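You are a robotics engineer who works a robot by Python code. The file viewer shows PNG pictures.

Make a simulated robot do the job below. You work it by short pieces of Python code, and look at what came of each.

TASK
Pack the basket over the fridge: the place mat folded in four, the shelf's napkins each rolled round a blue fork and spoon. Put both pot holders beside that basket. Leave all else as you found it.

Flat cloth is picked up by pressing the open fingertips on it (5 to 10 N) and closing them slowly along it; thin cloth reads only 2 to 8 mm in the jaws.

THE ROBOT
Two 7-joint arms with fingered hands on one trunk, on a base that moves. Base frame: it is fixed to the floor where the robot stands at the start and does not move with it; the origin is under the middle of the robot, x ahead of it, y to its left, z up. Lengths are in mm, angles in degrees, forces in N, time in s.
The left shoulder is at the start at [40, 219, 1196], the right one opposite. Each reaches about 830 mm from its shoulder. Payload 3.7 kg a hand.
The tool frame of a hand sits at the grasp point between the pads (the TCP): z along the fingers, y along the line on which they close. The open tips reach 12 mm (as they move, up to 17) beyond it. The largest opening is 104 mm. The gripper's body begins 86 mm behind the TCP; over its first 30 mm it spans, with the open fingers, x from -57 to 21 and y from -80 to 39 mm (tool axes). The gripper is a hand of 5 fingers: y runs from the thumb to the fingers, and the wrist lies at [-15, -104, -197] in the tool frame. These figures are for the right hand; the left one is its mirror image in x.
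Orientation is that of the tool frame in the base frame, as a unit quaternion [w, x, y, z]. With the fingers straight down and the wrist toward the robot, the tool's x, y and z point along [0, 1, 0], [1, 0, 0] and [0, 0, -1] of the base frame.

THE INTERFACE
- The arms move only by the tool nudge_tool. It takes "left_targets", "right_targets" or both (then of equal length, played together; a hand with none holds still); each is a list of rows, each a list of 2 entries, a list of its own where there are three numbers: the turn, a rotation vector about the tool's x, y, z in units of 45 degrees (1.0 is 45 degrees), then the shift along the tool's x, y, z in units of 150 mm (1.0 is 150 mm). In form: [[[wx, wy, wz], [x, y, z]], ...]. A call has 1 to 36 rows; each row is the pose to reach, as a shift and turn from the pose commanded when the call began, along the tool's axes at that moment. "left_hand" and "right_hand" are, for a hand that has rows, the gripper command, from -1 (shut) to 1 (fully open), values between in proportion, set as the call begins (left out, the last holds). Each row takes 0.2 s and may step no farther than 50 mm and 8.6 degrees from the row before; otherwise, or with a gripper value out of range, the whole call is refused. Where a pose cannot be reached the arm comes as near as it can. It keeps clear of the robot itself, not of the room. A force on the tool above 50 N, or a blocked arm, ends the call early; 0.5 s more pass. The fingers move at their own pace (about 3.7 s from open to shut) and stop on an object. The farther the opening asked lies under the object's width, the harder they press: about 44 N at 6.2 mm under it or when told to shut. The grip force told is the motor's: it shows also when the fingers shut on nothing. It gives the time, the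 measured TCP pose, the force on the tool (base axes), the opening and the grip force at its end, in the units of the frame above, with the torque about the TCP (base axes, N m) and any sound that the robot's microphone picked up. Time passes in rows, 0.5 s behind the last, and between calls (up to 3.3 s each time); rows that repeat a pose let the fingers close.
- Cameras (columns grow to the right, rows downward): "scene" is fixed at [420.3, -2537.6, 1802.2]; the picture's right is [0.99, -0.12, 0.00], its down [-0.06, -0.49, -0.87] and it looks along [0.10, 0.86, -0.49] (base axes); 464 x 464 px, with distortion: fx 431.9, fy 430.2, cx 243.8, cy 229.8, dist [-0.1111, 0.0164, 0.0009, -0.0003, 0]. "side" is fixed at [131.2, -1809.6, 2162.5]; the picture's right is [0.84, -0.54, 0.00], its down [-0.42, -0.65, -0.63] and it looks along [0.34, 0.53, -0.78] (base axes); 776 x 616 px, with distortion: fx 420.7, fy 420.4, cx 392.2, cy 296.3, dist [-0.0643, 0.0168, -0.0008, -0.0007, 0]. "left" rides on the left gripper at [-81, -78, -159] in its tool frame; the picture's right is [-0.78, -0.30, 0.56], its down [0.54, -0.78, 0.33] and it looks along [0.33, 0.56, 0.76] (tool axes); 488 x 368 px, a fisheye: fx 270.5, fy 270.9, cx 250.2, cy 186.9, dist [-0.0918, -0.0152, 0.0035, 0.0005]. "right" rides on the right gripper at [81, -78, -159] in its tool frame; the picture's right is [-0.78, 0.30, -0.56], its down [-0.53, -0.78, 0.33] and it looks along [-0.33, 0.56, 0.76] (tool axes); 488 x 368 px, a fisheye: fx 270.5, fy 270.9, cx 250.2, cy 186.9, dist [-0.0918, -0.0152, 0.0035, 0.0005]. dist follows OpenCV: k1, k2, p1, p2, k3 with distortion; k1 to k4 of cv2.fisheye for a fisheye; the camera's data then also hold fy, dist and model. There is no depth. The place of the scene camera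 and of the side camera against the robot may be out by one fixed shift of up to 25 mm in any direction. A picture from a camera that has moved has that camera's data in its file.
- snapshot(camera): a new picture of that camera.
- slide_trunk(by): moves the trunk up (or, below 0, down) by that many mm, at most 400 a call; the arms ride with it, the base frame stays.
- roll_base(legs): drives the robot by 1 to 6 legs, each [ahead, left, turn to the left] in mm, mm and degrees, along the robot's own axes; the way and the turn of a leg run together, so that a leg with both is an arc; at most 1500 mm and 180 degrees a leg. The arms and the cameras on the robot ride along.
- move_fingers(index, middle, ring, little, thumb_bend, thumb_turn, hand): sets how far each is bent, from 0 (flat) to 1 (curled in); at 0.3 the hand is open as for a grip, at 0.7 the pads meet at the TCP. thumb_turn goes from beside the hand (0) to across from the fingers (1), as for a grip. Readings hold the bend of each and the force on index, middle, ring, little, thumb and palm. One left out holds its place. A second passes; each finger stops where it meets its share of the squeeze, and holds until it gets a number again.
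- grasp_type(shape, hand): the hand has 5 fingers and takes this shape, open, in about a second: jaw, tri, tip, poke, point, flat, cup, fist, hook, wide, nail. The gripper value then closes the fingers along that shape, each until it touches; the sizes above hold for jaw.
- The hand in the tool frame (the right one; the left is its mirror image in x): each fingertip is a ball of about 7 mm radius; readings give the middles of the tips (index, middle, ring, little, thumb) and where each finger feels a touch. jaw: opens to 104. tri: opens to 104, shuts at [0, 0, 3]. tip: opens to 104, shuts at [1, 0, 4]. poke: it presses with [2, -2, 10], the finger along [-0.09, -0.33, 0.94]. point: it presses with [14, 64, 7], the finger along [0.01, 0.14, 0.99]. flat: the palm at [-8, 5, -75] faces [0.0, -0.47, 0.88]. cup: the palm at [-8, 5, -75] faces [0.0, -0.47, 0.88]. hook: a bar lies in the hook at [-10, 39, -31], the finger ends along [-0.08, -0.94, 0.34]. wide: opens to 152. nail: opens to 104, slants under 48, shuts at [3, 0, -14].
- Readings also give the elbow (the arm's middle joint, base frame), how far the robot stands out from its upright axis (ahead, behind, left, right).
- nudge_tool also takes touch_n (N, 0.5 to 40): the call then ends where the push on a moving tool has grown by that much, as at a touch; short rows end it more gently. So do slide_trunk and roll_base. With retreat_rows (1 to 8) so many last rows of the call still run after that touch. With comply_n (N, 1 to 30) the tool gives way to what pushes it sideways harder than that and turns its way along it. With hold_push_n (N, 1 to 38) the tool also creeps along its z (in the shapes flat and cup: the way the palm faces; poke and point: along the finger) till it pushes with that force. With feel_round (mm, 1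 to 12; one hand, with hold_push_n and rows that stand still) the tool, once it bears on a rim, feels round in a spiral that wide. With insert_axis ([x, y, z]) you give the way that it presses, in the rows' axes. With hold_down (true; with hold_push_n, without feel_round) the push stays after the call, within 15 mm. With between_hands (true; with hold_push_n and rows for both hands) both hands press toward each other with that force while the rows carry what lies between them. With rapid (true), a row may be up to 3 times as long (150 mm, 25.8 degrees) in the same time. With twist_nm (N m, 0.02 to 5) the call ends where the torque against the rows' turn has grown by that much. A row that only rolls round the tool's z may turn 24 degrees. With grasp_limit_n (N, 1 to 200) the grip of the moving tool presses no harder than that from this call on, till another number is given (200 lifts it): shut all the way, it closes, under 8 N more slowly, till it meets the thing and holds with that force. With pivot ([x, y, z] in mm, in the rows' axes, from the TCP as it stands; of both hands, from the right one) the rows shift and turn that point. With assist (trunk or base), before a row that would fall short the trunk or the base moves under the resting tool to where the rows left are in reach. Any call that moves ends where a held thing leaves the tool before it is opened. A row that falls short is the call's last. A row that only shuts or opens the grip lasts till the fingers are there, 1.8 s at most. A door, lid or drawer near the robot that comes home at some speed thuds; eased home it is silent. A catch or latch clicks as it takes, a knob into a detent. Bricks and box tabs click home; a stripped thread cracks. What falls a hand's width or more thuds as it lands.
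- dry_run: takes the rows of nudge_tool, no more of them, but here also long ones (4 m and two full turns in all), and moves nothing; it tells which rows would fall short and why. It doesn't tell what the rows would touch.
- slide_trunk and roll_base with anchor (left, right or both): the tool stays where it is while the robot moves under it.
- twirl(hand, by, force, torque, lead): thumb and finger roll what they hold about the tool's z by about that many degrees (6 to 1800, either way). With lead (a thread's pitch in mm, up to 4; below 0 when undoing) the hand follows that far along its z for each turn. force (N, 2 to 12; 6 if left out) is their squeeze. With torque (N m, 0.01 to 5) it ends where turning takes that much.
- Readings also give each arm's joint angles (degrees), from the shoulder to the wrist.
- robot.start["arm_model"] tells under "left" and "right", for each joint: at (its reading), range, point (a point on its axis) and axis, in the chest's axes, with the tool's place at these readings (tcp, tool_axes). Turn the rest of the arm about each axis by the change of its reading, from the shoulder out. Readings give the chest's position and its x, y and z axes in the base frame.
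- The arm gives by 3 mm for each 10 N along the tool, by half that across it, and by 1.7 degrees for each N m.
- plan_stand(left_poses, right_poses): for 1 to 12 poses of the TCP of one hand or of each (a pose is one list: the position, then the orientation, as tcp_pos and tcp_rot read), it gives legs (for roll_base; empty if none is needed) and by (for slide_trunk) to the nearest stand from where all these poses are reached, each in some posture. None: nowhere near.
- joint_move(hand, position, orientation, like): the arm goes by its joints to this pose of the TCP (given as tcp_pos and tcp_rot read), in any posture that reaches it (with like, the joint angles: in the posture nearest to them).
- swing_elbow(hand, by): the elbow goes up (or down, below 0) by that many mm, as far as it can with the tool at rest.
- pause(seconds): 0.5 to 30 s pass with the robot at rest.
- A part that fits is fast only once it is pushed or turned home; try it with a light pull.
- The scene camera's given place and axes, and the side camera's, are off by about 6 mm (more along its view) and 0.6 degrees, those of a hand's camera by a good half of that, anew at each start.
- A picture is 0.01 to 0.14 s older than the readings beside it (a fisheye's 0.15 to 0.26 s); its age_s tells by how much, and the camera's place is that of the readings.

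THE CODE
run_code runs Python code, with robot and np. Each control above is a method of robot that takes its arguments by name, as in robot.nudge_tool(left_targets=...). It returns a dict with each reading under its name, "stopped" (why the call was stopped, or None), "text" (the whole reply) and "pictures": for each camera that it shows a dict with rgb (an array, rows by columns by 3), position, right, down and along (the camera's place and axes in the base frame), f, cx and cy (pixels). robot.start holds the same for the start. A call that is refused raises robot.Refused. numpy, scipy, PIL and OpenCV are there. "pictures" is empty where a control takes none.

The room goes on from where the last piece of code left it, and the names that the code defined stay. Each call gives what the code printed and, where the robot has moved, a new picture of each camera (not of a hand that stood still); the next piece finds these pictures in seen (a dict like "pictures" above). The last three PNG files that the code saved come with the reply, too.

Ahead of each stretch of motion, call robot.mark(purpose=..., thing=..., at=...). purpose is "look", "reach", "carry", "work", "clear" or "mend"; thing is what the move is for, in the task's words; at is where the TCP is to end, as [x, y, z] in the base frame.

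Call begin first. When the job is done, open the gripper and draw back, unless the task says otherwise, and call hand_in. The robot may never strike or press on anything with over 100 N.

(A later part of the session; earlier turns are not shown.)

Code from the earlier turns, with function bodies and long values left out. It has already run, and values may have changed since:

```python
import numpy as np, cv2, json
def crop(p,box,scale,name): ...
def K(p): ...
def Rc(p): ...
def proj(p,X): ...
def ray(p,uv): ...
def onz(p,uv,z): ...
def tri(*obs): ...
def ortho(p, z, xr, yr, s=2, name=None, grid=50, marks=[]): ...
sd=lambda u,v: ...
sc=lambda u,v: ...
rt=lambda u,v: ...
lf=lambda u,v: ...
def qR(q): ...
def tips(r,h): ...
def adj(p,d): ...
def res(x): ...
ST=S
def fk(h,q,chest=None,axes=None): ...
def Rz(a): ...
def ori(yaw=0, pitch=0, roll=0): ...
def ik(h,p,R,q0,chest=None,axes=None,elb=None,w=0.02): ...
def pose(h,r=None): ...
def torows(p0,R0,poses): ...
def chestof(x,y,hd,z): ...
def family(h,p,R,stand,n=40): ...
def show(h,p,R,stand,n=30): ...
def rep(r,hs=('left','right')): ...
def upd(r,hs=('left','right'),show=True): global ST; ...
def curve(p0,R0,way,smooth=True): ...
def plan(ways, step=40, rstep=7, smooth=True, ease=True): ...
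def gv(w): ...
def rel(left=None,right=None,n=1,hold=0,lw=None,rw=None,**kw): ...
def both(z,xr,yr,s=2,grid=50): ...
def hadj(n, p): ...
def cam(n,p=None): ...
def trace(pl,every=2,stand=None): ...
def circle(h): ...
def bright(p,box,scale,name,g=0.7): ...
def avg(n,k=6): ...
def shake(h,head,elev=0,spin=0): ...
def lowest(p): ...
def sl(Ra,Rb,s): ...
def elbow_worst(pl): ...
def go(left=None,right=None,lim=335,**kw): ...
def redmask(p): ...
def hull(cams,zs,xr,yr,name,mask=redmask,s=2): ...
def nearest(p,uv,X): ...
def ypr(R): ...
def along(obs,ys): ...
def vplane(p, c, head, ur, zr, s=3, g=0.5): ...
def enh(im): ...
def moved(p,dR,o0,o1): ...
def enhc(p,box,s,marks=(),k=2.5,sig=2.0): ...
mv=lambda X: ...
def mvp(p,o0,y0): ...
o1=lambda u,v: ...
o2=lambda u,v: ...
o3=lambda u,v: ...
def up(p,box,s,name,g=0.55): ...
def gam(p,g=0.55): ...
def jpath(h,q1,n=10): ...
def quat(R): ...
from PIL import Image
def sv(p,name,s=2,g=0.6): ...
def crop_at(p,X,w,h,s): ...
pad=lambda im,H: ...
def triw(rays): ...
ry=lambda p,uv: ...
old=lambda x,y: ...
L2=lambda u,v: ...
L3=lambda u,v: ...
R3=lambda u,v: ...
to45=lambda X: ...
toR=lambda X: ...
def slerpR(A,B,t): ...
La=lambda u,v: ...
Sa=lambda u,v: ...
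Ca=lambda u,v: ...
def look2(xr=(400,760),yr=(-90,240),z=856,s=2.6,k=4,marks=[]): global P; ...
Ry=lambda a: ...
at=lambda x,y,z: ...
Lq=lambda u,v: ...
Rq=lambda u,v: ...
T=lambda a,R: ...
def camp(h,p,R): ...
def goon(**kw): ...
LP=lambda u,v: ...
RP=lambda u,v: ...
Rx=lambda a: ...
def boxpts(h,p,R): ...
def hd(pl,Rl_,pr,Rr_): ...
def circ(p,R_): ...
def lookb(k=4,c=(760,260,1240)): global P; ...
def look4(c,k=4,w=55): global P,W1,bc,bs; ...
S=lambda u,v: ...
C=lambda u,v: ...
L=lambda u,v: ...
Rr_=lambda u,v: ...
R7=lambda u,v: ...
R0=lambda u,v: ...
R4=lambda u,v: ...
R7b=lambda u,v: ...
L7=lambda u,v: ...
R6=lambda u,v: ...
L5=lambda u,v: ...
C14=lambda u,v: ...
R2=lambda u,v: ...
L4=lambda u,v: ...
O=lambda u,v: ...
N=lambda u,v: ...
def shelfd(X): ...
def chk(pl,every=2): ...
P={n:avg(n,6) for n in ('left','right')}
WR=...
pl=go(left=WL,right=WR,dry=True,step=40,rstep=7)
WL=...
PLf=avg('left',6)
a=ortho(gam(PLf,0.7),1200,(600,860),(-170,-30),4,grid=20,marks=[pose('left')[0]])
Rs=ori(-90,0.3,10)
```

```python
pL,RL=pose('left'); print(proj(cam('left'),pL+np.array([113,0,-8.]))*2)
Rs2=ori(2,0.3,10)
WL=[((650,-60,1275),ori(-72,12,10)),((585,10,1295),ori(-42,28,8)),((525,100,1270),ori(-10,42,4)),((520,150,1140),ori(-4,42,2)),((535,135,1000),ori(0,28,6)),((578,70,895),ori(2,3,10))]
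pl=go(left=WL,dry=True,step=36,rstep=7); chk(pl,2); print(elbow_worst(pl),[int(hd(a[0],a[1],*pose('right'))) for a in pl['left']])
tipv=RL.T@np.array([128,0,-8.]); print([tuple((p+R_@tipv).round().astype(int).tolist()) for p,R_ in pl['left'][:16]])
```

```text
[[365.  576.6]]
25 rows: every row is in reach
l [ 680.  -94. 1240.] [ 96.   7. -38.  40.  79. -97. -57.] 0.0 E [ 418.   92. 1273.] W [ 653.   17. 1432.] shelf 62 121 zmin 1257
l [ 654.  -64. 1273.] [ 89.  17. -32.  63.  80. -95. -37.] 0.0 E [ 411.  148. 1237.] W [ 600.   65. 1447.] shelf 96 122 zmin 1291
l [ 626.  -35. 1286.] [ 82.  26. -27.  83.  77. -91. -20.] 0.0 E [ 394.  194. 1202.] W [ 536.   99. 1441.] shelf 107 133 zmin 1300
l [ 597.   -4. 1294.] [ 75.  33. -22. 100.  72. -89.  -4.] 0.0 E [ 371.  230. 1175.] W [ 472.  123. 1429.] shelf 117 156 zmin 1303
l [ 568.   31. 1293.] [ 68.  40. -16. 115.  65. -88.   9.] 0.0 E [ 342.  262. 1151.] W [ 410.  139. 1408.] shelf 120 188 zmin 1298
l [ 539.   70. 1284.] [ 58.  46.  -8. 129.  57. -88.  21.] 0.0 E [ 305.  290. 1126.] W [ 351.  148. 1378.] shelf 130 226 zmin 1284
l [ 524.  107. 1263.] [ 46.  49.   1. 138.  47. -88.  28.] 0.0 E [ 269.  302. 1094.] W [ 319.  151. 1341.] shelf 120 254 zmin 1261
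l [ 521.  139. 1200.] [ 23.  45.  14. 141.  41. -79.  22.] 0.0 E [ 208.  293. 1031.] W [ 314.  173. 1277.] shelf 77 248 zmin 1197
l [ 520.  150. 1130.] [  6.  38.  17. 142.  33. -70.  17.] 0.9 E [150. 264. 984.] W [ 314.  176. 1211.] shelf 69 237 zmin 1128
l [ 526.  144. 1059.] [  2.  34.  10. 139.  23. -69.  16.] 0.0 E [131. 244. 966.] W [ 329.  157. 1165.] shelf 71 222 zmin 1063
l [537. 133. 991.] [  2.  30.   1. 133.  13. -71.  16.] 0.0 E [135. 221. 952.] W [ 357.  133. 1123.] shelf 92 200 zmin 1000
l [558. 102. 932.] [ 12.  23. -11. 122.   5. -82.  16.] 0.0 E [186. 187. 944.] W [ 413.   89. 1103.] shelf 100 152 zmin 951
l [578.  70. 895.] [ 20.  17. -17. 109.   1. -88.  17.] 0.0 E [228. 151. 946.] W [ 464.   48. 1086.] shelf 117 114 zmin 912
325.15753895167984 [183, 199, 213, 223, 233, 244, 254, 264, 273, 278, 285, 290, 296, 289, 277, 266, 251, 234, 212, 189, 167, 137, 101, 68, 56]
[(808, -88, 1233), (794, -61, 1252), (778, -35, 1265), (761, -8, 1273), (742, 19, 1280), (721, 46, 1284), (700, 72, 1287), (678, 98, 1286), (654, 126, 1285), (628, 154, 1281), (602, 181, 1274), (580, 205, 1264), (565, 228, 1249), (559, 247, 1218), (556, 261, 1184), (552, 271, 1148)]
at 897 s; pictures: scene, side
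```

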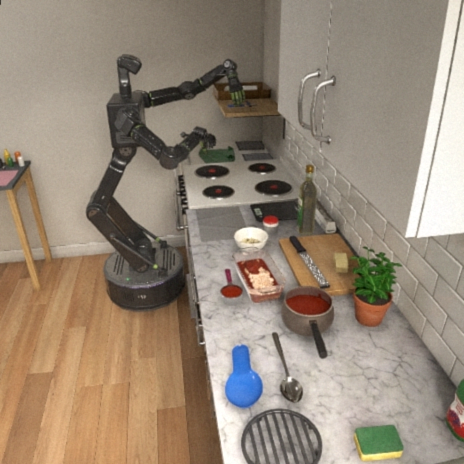

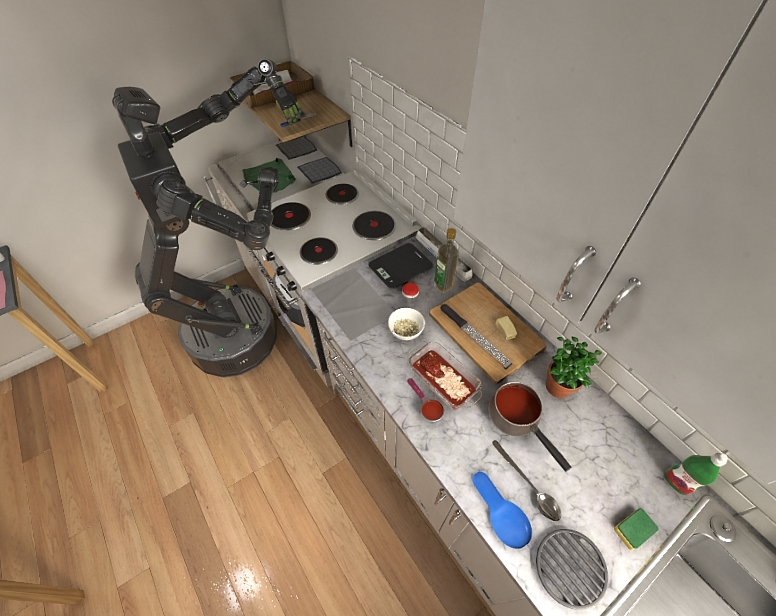

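```python
WL=[((650,-60,1278),ori(-72,12,10)),((585,5,1305),ori(-42,28,8)),((530,80,1290),ori(-12,41,4))]
r=go(left=WL,step=36,rstep=7)
print(circ(*pose('left')))
WL=[((524,130,1215),ori(-6,42,3)),((524,150,1130),ori(-4,41,2)),((535,135,1000),ori(0,28,6)),((578,70,895),ori(2,3,10))]
pl=go(left=WL,dry=True,step=36,rstep=7); trace(pl,3); print(elbow_worst(pl))
```

```text
t 900.4 stopped: None
  left [ 529.9   80.2 1290.6] ypr [-15.4  40.9   5.1] F [-0.2, 0.1, 0.2] w 9.2 g 14.5 ff [10.0, 2.9, 0.0, 0.0, 12.6, 0.0] 
      q [ 61.  52. -12. 134.  50. -88.  34.] elb [287.1, 310.8, 1143.1]
  base [61.6, -153.8, -0.2] chest z 1223.8 ["left joints allow a turn about the tool's z of: [220.0, -110.0]", 'stops so far: 1']
(368, 277)
14 rows: every row is in reach
l [ 528.   92. 1278.] [ 55.  54. -10. 135.  49. -85.  34.] 0.0 E [ 271.  318. 1131.] W [ 325.  141. 1358.]
l [ 524.  139. 1188.] [ 19.  52.  10. 141.  39. -73.  30.] 0.0 E [ 184.  319. 1051.] W [ 317.  170. 1266.]
l [ 526.  148. 1086.] [  2.  44.  10. 140.  26. -65.  25.] 0.0 E [130. 287. 999.] W [ 325.  167. 1183.]
l [538. 131. 987.] [  4.  37.  -4. 132.  12. -70.  24.] 0.0 E [140. 254. 971.] W [ 359.  130. 1122.]
l [571.  81. 906.] [ 20.  25. -21. 114.   6. -86.  23.] 0.0 E [220. 191. 957.] W [ 447.   61. 1092.]
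l [578.  70. 895.] [ 23.  22. -23. 109.   5. -88.  23.] 0.0 E [234. 177. 958.] W [ 464.   48. 1086.]
327.86844539929825
at 900 s; pictures: scene, left, side
```

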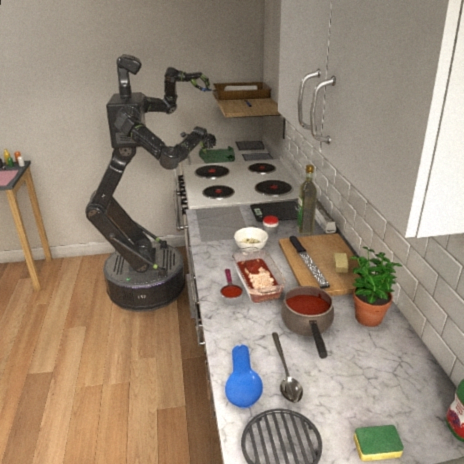

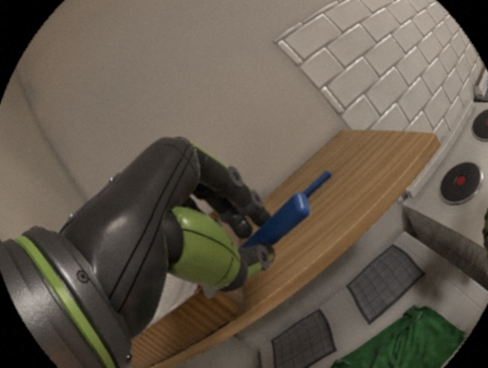

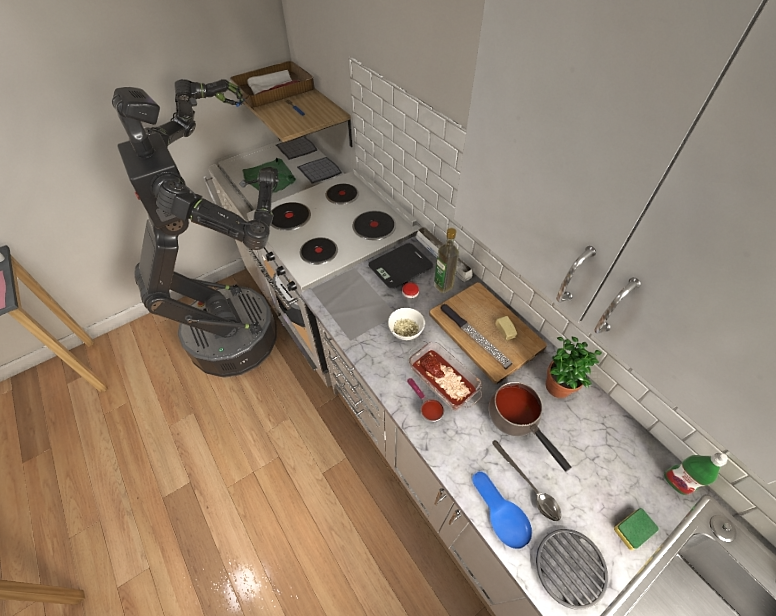

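```python
WL=[((530,110,1215),ori(-6,42,3)),((532,130,1130),ori(-4,41,2)),((540,122,1000),ori(0,28,8)),((578,70,895),ori(2,3,12))]
r=go(left=WL,step=36,rstep=7,hold=1)
look2(xr=(440,720),yr=(-60,270),z=888,s=2.6)
a=np.hstack([enhc(gam(P[n],0.7),(0,0,488,368),2,k=1.8) for n in ('left','right')]); Image.fromarray(a).save('h.png')
```

```text
t 904.3 stopped: None
  left [579.2  71.5 894.8] ypr [ 1.2  3.  12.1] F [-0.4, -0.1, 0.4] w 10.2 g 14.6 ff [11.4, 2.8, 0.1, 0.0, 12.8, 0.0] 
      q [ 26.  27. -29. 109.   7. -88.  29.] elb [243.0, 201.0, 974.1]
  base [61.6, -153.8, -0.2] chest z 1223.8 ["left joints allow a turn about the tool's z of: [210.0, -90.0]", 'stops so far: 1']
at 904 s; pictures: scene, left, side, o.png, h.png
```

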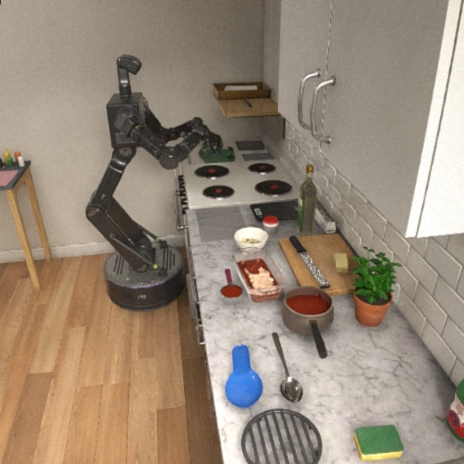

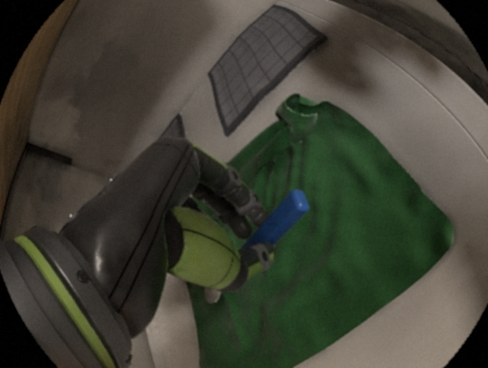

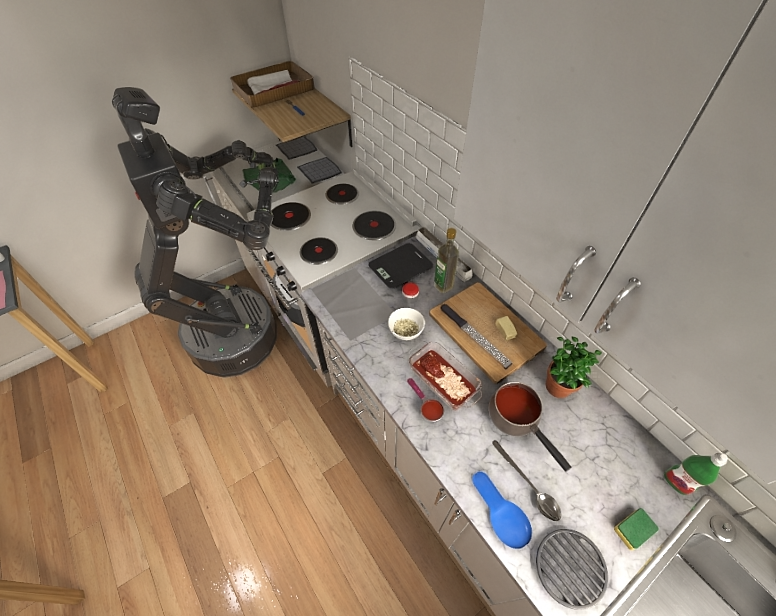

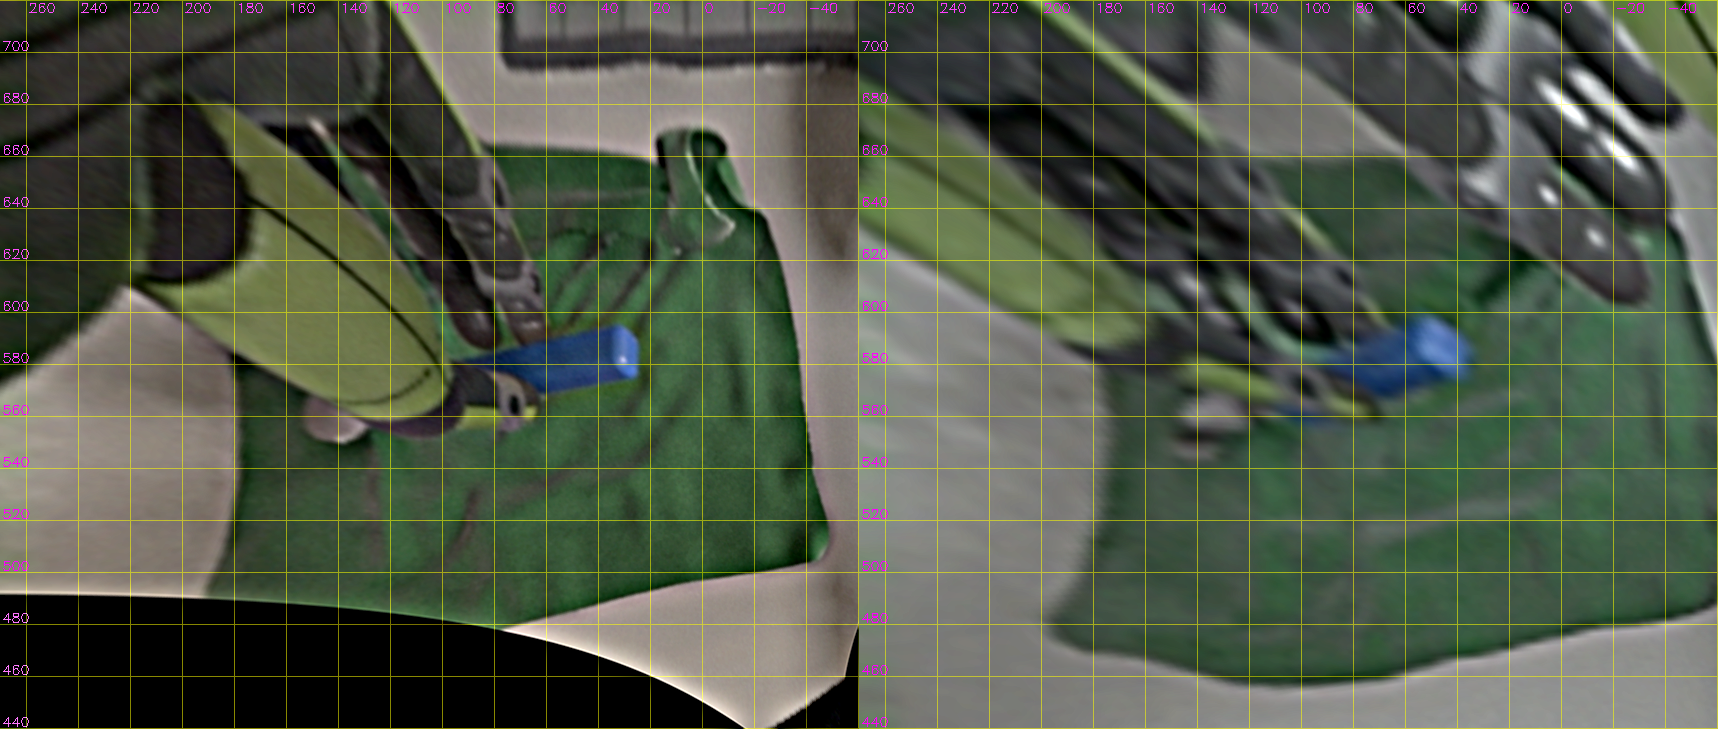

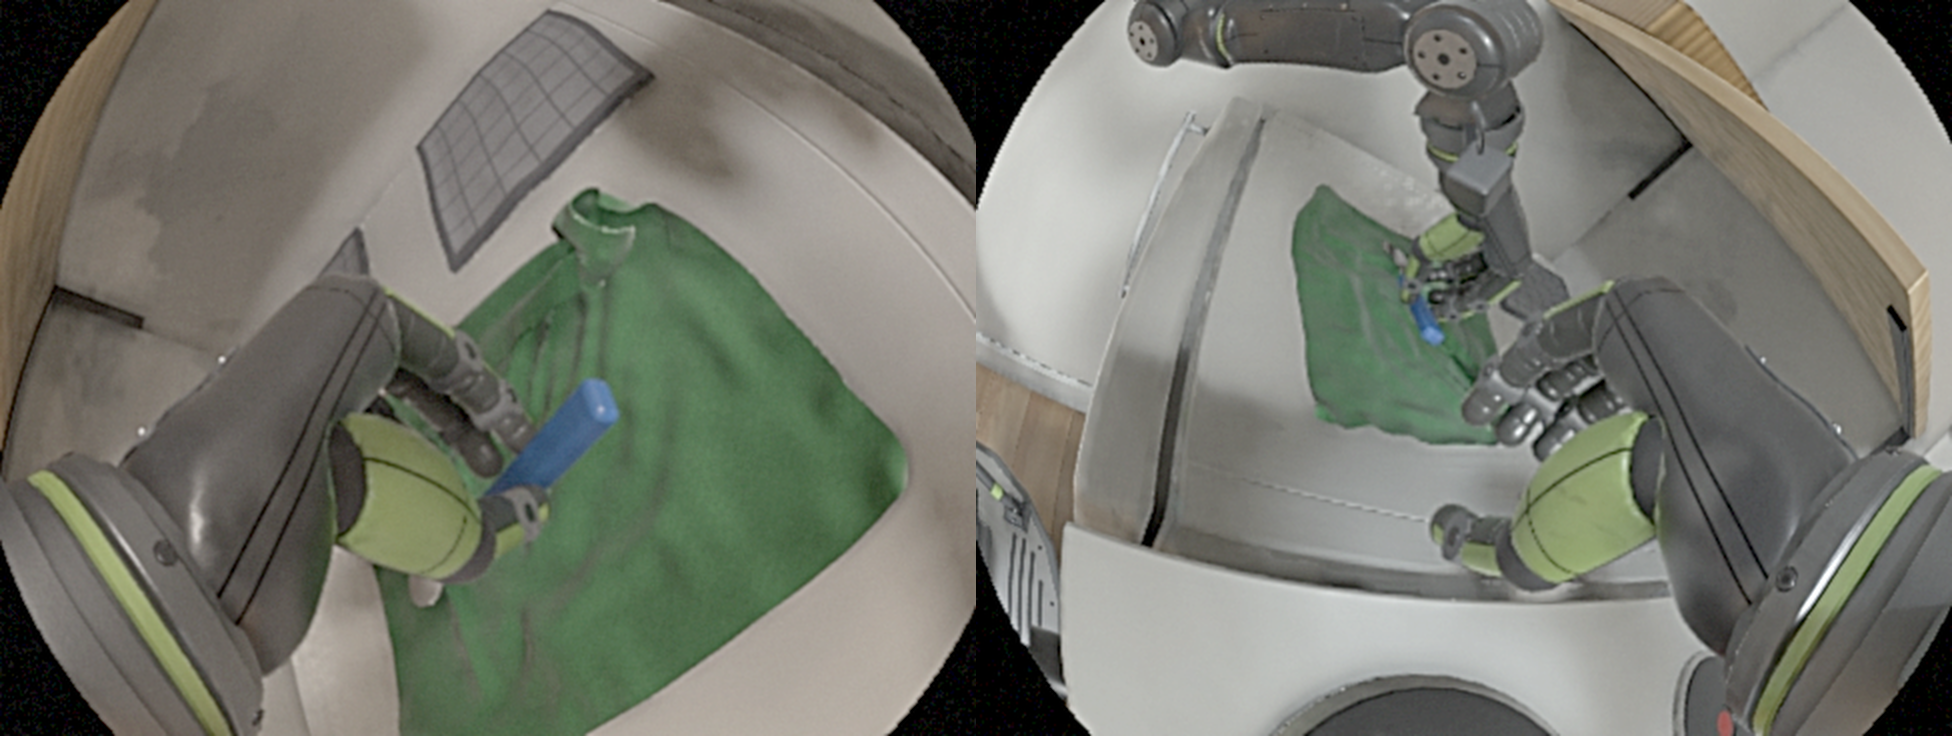

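```python
r=go(left=[((579,67,872),ori(-1,1,9)),((579,66,863.5),ori(-1.5,0.3,8))],step=8,rstep=3,touch_n=2.5)
print(tips(ST,'left').round(1))
robot.mark(purpose='clear',thing='blue spoon',at=[560,90,930])
r=rel(left=(0,0,0),hold=2,lw=28)
r=go(left=[((578,68,890),ori(-1,2,6)),((560,95,935),ori(-2,12,3))],step=20,hold=1)
look2(xr=(440,720),yr=(-60,270),z=857,s=2.6)
```

```text
t 906.1 stopped: stopped in row 5 (left hand): the force on the tool changed by as much as was asked; the commanded pose now lies on the row's line, as far along as the tool got
  left [579.   66.9 873.1] ypr [-0.9  1.2  8.7] F [-0.1, -0.3, 2.2] w 6.9 g 6.3 ff [2.1, 0.0, 0.1, 0.0, 0.0, 0.0] 
      q [ 24.  27. -28. 107.  11. -84.  27.] elb [235.1, 202.1, 969.9]
  base [61.6, -153.8, -0.2] chest z 1223.8 ["left joints allow a turn about the tool's z of: [200.0, -100.0]", 'stops so far: 1', "stopped in row 5 (left hand): the force on the tool changed by as much as was asked; the commanded pose now lies on the row's line, as far along as the tool got"]
[[584.7  61.5 869.7]
 [589.1  77.8 871.7]
 [584.3  94.3 877.3]
 [586.4 106.3 891.1]
 [572.8  66.2 871.6]]
t 907.7 stopped: None
  left [578.7  67.1 873.2] ypr [-1.3  0.6  8.8] F [-0.2, -0.3, 0.3] w 27.6 g 0.0 ff [0.0, 0.0, 0.0, 0.0, 0.0, 0.0] 
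      q [ 24.  28. -28. 106.  12. -84.  27.] elb [237.1, 203.1, 971.0]
  base [61.6, -153.8, -0.2] chest z 1223.9 ["left joints allow a turn about the tool's z of: [200.0, -100.0]", 'stops so far: 1']
t 909.3 stopped: None
  left [560.1  95.4 935. ] ypr [-2.6 12.   2.9] F [-0.2, -0.3, 0.2] w 27.7 g 0.0 ff [0.1, 0.1, 0.0, 0.0, 0.1, 0.0] 
      q [ 16.  36. -17. 121.  18. -77.  28.] elb [191.0, 245.9, 978.9]
  base [61.6, -153.8, -0.2] chest z 1223.9 ["left joints allow a turn about the tool's z of: [220.0, -100.0]", 'stops so far: 1']
at 909 s; pictures: scene, left, side, o.png
```

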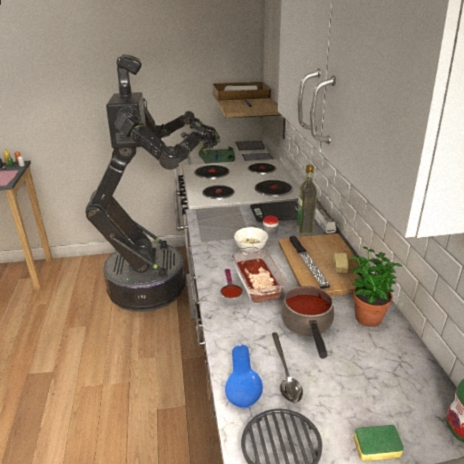

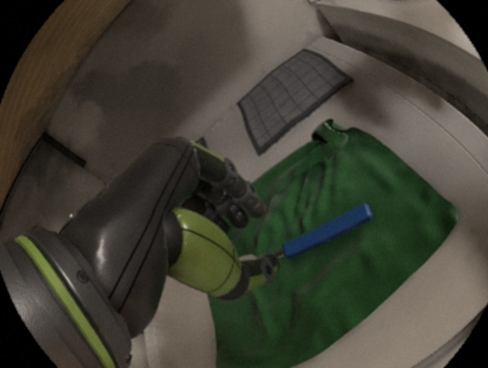

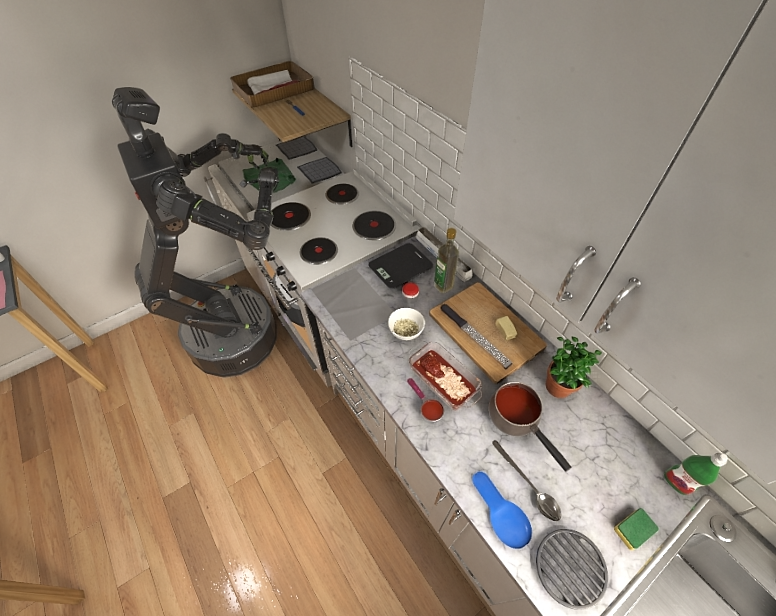

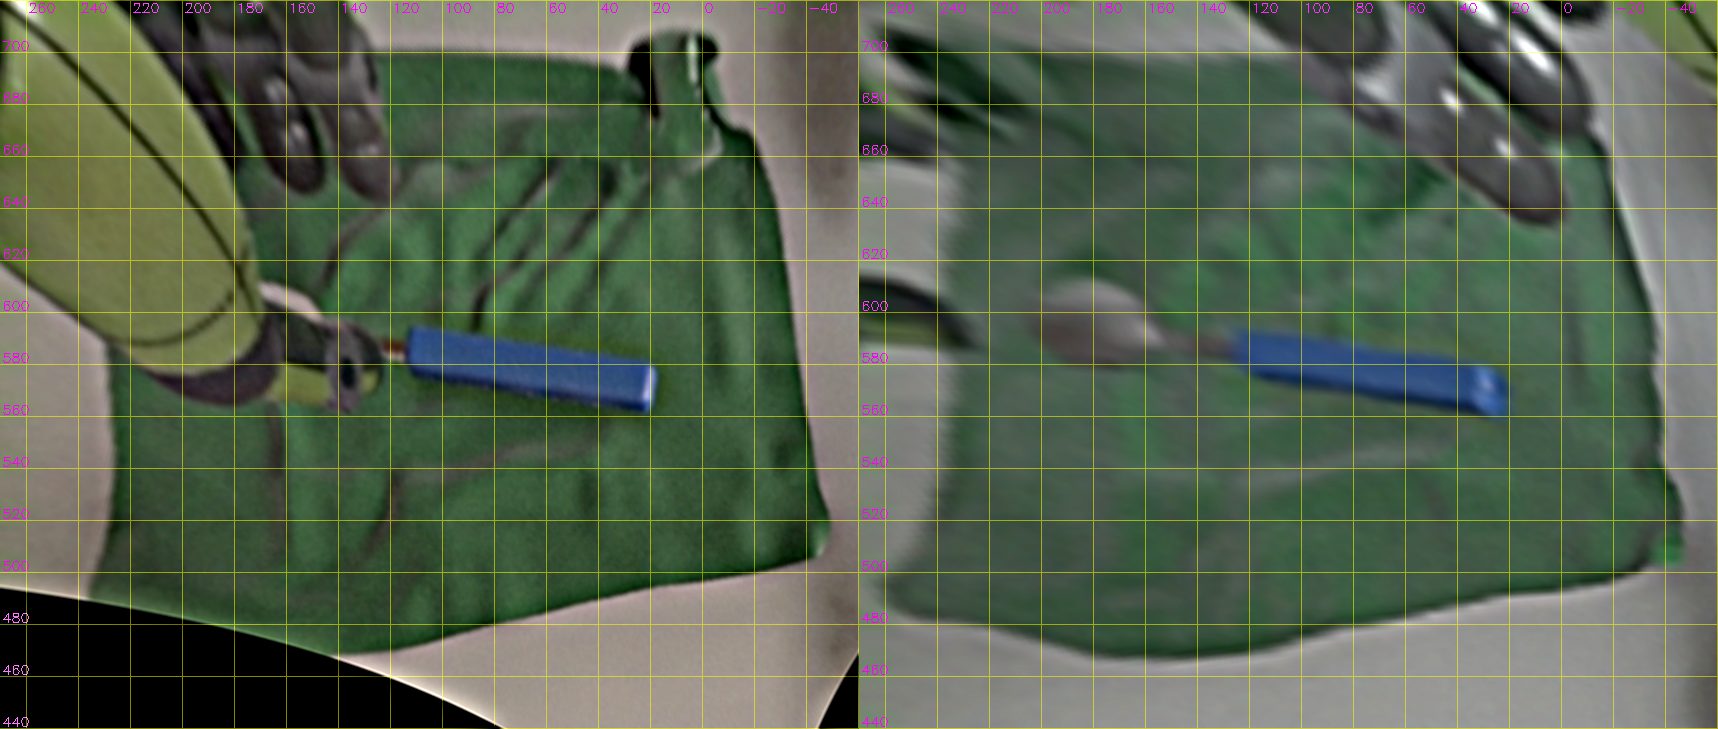

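```python
def baskd(X):
    X=np.atleast_2d(X); dx=np.maximum(600-0.046*(X[:,1]-175)-X[:,0],0); dy=np.maximum(175+0.046*(X[:,0]-600)-X[:,1],0); dz=np.maximum(np.maximum(X[:,2]-1253,1192-X[:,2]),0)
    return np.sqrt(dx**2+dy**2+dz**2)
def chkb(pl):
    q=np.array(ST['left_joint angles']); out=[]
    for p,R_ in pl['left']:
        q,e,pts=ik('left',p,R_,q); arm=np.linspace(pts[3],pts[5],10); bp=boxpts('left',p,R_)
        out.append((int(min(baskd(bp).min(),shelfd(bp).min())),int(min(baskd(arm).min(),shelfd(arm).min())-48),int(pts[3][1])))
    print(out)
robot.mark(purpose='reach',thing='blue fork',at=[776,45,1204])
WL=[((538,120,1015),ori(-3,30,0)),((532,135,1140),ori(-4,41,0)),((545,100,1262),ori(-5,41,0)),((670,55,1272),ori(0,24,0)),((768,45,1238),ori(2,5,0))]
pl=go(left=WL,dry=True,step=40,rstep=7); chkb(pl); print(elbow_worst(pl))
r=go(left=WL,step=40,rstep=7,hold=2,lw=32)
PLf=avg('left',6)
a=ortho(gam(PLf,0.7),1202,(720,830),(-50,170),4,grid=20,marks=[pose('left')[0]]); Image.fromarray(a).save('o.png')
```

```text
17 rows: every row is in reach
[(92, 159, 252), (84, 182, 265), (87, 201, 272), (68, 210, 281), (57, 217, 291), (56, 223, 299), (56, 226, 308), (56, 226, 315), (54, 228, 312), (65, 227, 297), (63, 195, 270), (68, 164, 246), (71, 136, 222), (81, 114, 197), (85, 97, 171), (75, 90, 139), (65, 93, 119)]
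317.2189726451206
t 913.4 stopped: None
  left [ 767.8   45.7 1238.6] ypr [ 2.1  4.9 -0.1] F [-0.4, -0.3, 0.4] w 31.5 g 0.0 ff [0.0, 0.1, 0.0, 0.1, 0.1, 0.1] 
      q [ 94.  14. -39.  46.  36. -88.  18.] elb [412.9, 127.1, 1258.9]
  base [61.6, -153.8, -0.2] chest z 1223.6 ["left joints allow a turn about the tool's z of: [40.0, -50.0]", 'stops so far: 1']
at 913 s; pictures: scene, left, side, o.png
```

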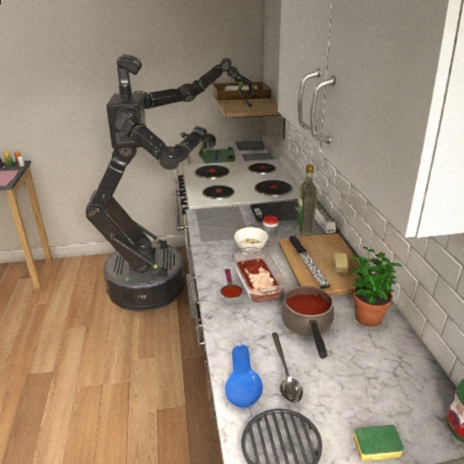

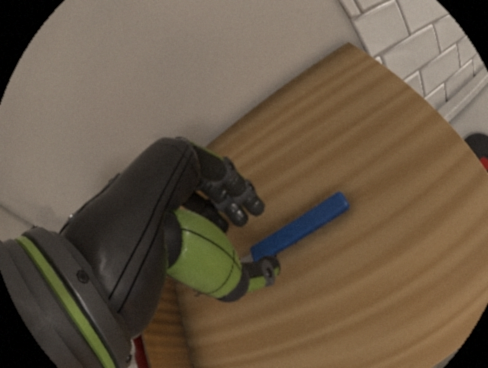

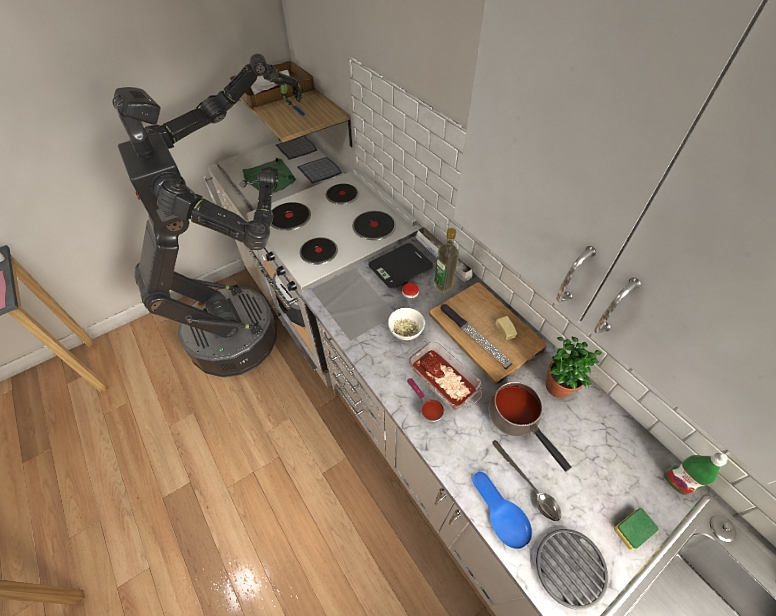

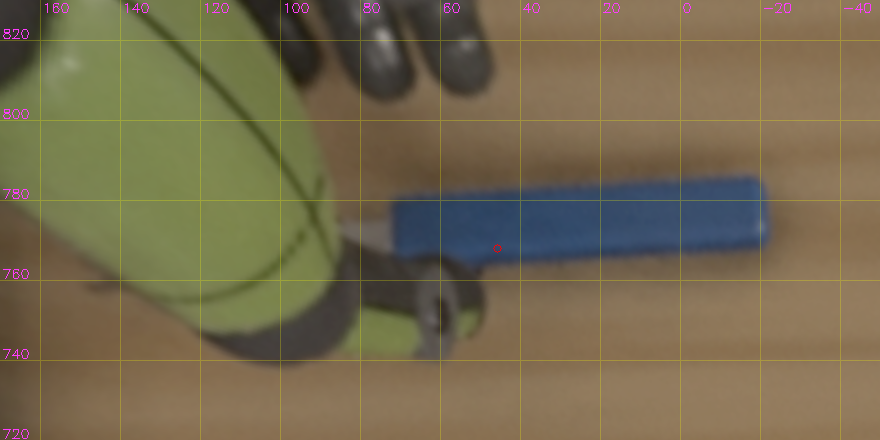

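```python
print(pose('left')[0], ypr(pose('left')[1]), pose('right')[0], ypr(pose('right')[1]))
```

```text
[ 767.8   45.7 1238.6] [ 2.  5. -0.] [ 504.6 -159.7  989.5] [72. 22.  0.]
at 913 s; pictures: none, as the robot has not moved
```

```python
P={n:avg(n,4) for n in ('left','side','scene')}
sv(P['left'],'l.png',2,0.7)
ortho(gam(P['left'],0.8),1200,(680,900),(-80,190),3.2,name='o.png',grid=20,marks=[(774,48)])
print(tips(ST,'left').round())
```

```text
[[ 792.   40. 1237.]
 [ 790.   57. 1237.]
 [ 791.   74. 1241.]
 [ 790.   89. 1252.]
 [ 745.   45. 1234.]]
at 913 s; pictures: l.png, o.png
```

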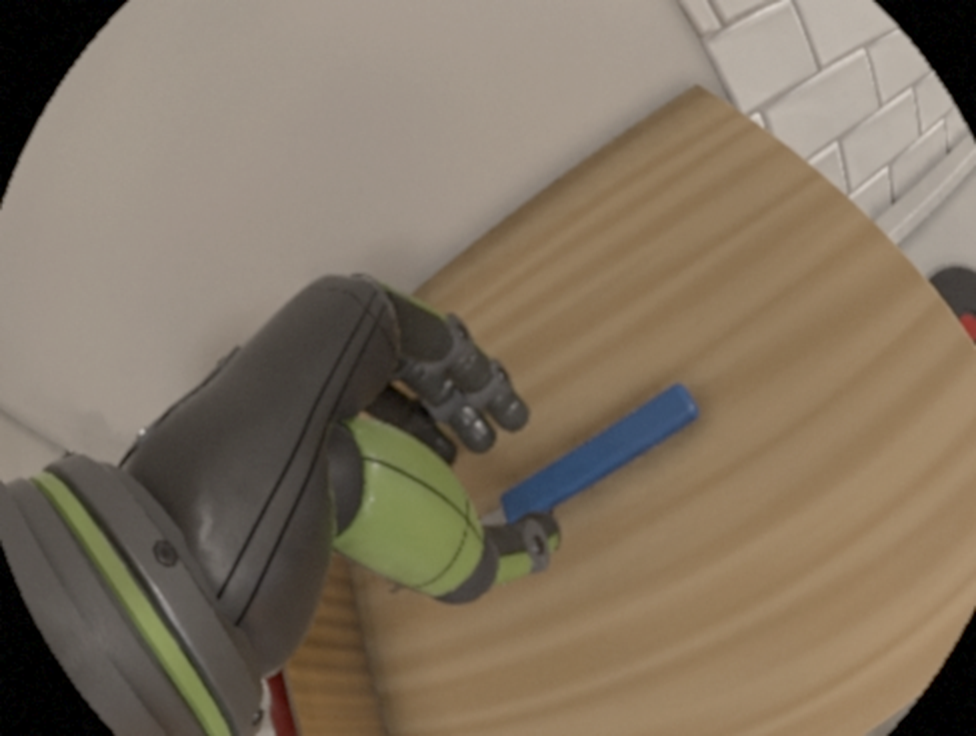

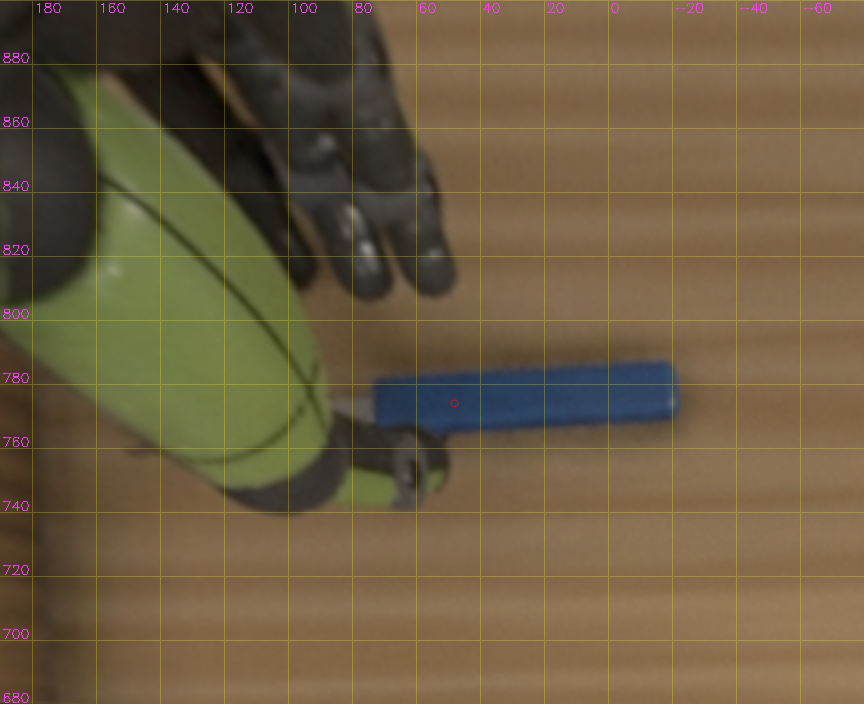

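```python
robot.mark(purpose='reach',thing='blue fork',at=[774,48,1203])
r=go(left=[((773.5,47.5,1216),ori(2.5,2,0)),((774,48,1202.5),ori(2.5,1,0))],step=14,touch_n=2.5)
print(tips(ST,'left').round(1))
```

```text
t 915.7 stopped: stopped in row 4 (left hand): the force on the tool changed by as much as was asked; the commanded pose now lies on the row's line, as far along as the tool got
  left [ 774.6   47.3 1204. ] ypr [2.4 1.2 0.1] F [0.0, -0.3, 0.9] w 31.5 g 0.1 ff [0.0, 0.0, 0.1, 0.1, 0.5, 0.0] 
      q [ 92.  12. -39.  41.  36. -86.  16.] elb [414.9, 117.9, 1252.9]
  base [61.6, -153.8, -0.2] chest z 1223.6 ["left joints allow a turn about the tool's z of: [30.0, -40.0]", 'stops so far: 1', "stopped in row 4 (left hand): the force on the tool changed by as much as was asked; the commanded pose now lies on the row's line, as far along as the tool got"]
[[ 798.2   41.9 1201.2]
 [ 796.9   59.2 1201. ]
 [ 797.9   75.3 1205. ]
 [ 797.1   90.7 1216.2]
 [ 751.1   46.8 1200.4]]
at 916 s; pictures: scene, left, side
```

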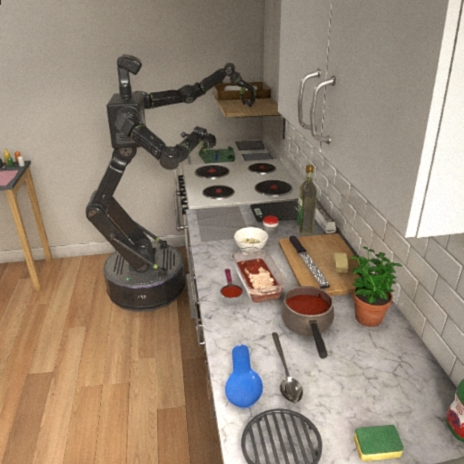

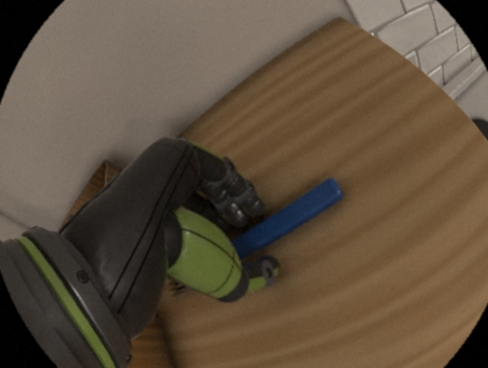

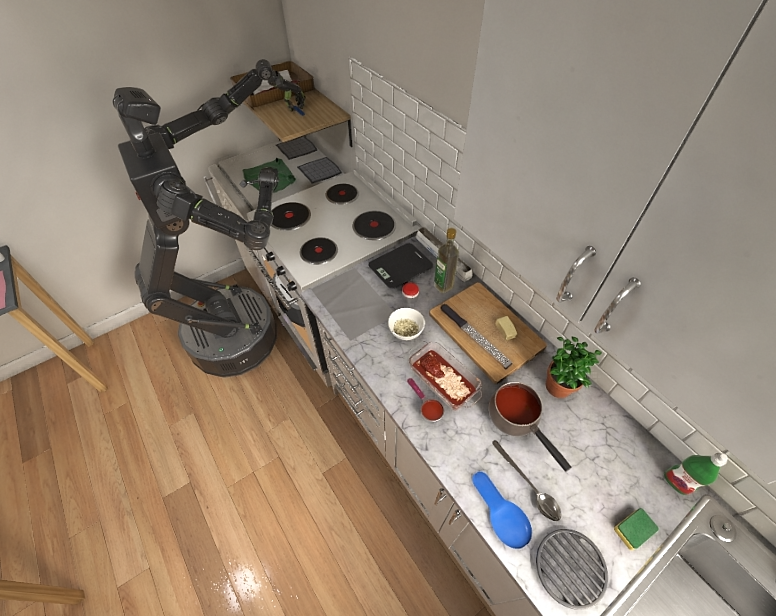

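```python
r=rel(left=(0,0,-0.8),hold=6,lw=0,grasp_limit_n=15)
print(tips(ST,'left').round(1))
if r['left_grasp_force']>8 and r['left_width']>8:
    robot.mark(purpose='carry',thing='blue fork',at=[548,92,866])
    r=go(left=[((768,48,1220),ori(2.5,2,0)),((750,48,1245),ori(2,7,0))],step=20)
    P={n:avg(n,4) for n in ('left','side','scene')}
    sv(P['left'],'l.png',2,0.7)
    b=crop_at(P['side'],pose('left')[0],35,35,8); i1=enhc(P['side'],b,10)
    Image.fromarray(i1).save('s.png')
```

```text
t 918.1 stopped: None
  left [ 774.4   47.4 1204. ] ypr [2.4 1.2 0.1] F [0.1, -0.4, 2.2] w 9.8 g 15.1 ff [9.8, 4.1, 2.4, 0.0, 16.5, 0.0] 
      q [ 92.  12. -39.  41.  36. -86.  16.] elb [414.9, 119.1, 1251.8]
  base [61.6, -153.8, -0.2] chest z 1223.6 ["left joints allow a turn about the tool's z of: [30.0, -40.0]", 'stops so far: 1']
[[ 787.4   41.9 1200.8]
 [ 785.9   57.6 1200. ]
 [ 780.8   75.9 1204.1]
 [ 780.4   90.8 1215.6]
 [ 759.2   45.6 1200.4]]
t 919.8 stopped: None
  left [ 749.    48.  1245.3] ypr [2.1 6.8 0. ] F [-0.2, -0.2, 0.3] w 9.7 g 15.4 ff [9.2, 4.0, 3.0, 0.0, 16.2, 0.0] 
      q [ 90.  17. -37.  58.  35. -92.  21.] elb [410.1, 145.0, 1242.0]
  base [61.6, -153.8, -0.2] chest z 1223.6 ["left joints allow a turn about the tool's z of: [50.0, -60.0]", 'stops so far: 1']
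at 920 s; pictures: scene, left, side, l.png, s.png
```

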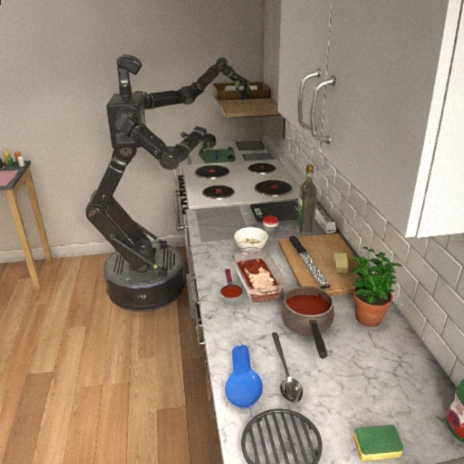

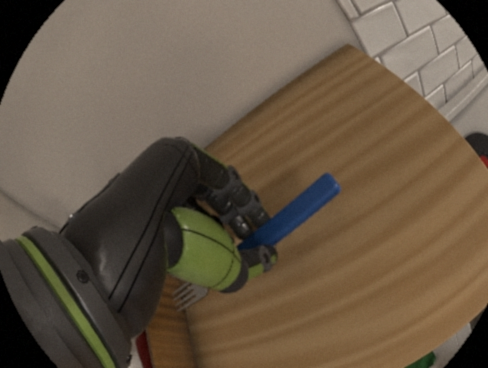

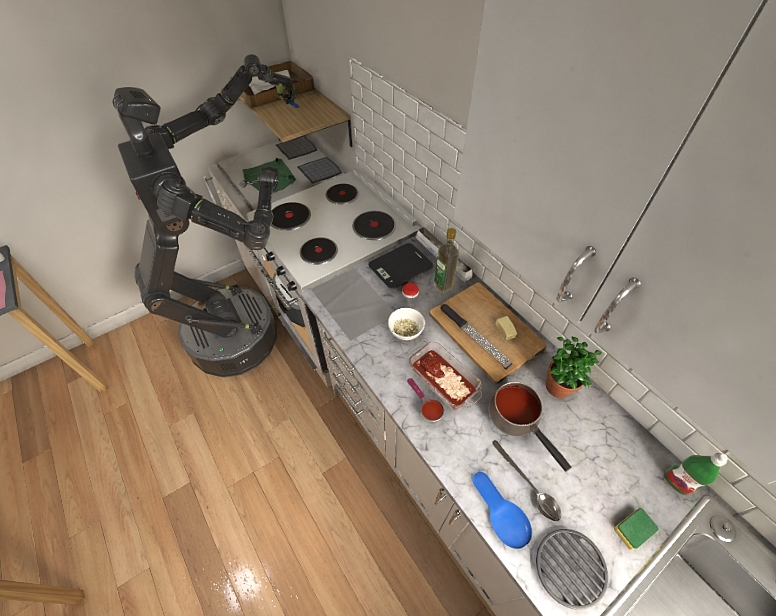

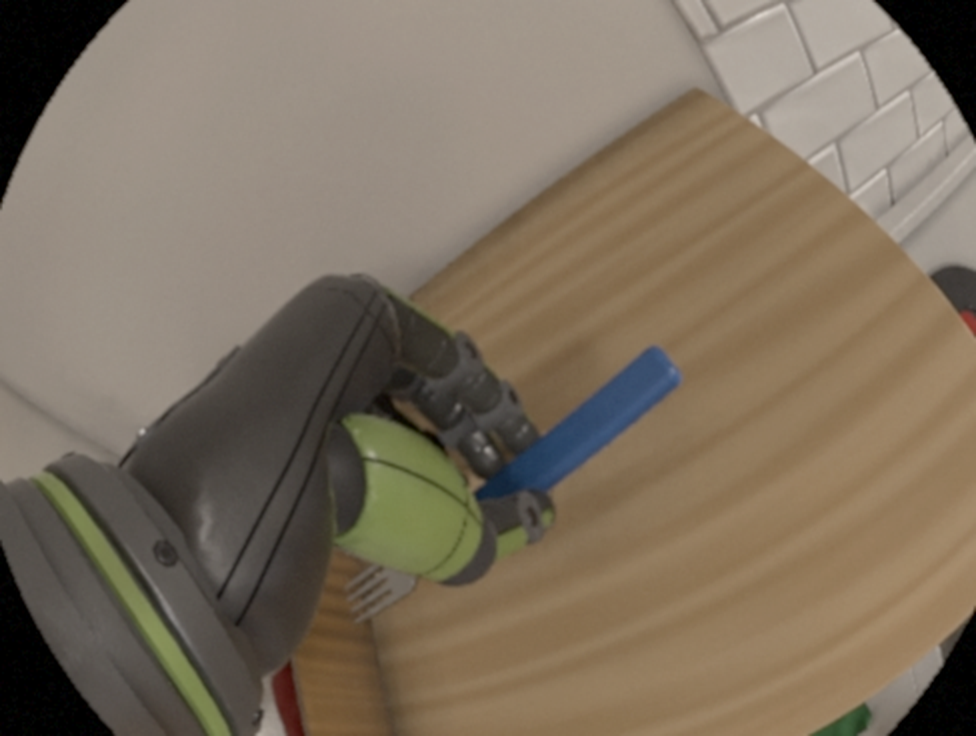

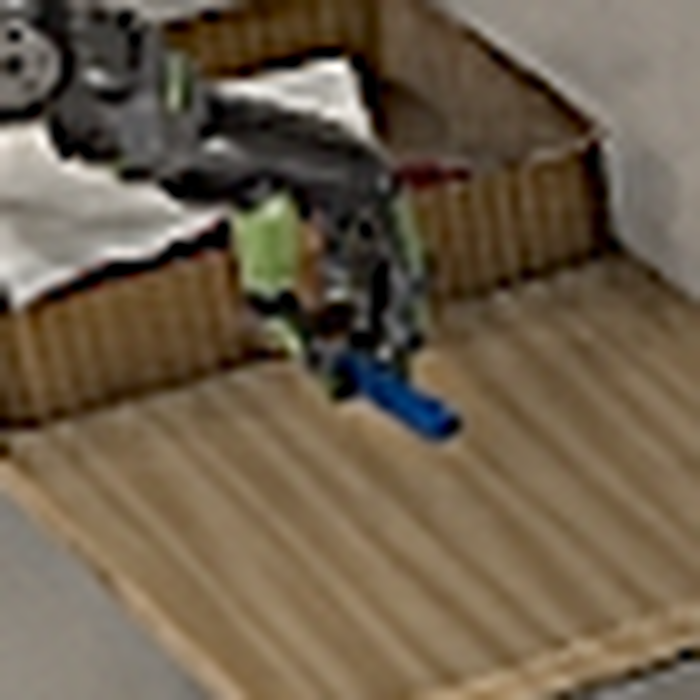

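```python
p0,R0=pose('left')
def inhand(uv,zt):
    o=P['left']['position']; d=ray(P['left'],uv)
    d=d[1] if isinstance(d,tuple) else d
    ot=R0.T@(np.array(o)-p0); dt=R0.T@np.array(d).ravel()
    return ot+dt*(zt-ot[2])/dt[2]
for zt in (2,5,8):
    print(zt, inhand((667/2,365/2),zt).round(1), inhand((354/2,603/2),zt).round(1))
ways=[((670,55,1280),ori(0,24,0)),((535,90,1285),ori(-3,41,0)),((530,110,1215),ori(-5,42,0)),((532,130,1130),ori(-7,41,0)),((540,122,1000),ori(-12,28,0)),((548,100,905),ori(-18,5,0))]
pl=go(left=ways,dry=True)
chkb(pl); print(elbow_worst(pl))
print([ (p+R_@np.array([-108,-14,5])).round().tolist() for p,R_ in pl['left']])
print(R0.round(2))
```

```text
2 [-68.1   3.6   2. ] [ 95.5 -19.5   2. ]
5 [-67.8   5.1   5. ] [ 98.7 -18.4   5. ]
8 [-67.6   6.7   8. ] [102.  -17.3   8. ]
18 rows: every row is in reach
[(83, 92, 159), (85, 104, 186), (81, 123, 210), (75, 148, 232), (82, 177, 253), (85, 209, 273), (84, 237, 294), (65, 238, 302), (60, 231, 301), (56, 227, 295), (54, 222, 286), (52, 213, 283), (62, 202, 281), (80, 193, 279), (83, 177, 280), (97, 159, 277), (119, 140, 270), (129, 131, 266)]
332.76540080309894
[[725.0, -60.0, 1247.0], [693.0, -57.0, 1263.0], [659.0, -53.0, 1270.0], [620.0, -47.0, 1271.0], [580.0, -39.0, 1272.0], [542.0, -28.0, 1272.0], [519.0, -12.0, 1262.0], [515.0, -2.0, 1223.0], [513.0, 8.0, 1185.0], [512.0, 19.0, 1147.0], [511.0, 24.0, 1108.0], [510.0, 23.0, 1069.0], [509.0, 21.0, 1030.0], [508.0, 19.0, 992.0], [506.0, 16.0, 960.0], [504.0, 11.0, 933.0], [503.0, 5.0, 909.0], [502.0, 1.0, 899.0]]
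[[-0.   1.   0.1]
 [ 1.   0.   0. ]
 [ 0.   0.1 -1. ]]
at 920 s; pictures: scene, side
```

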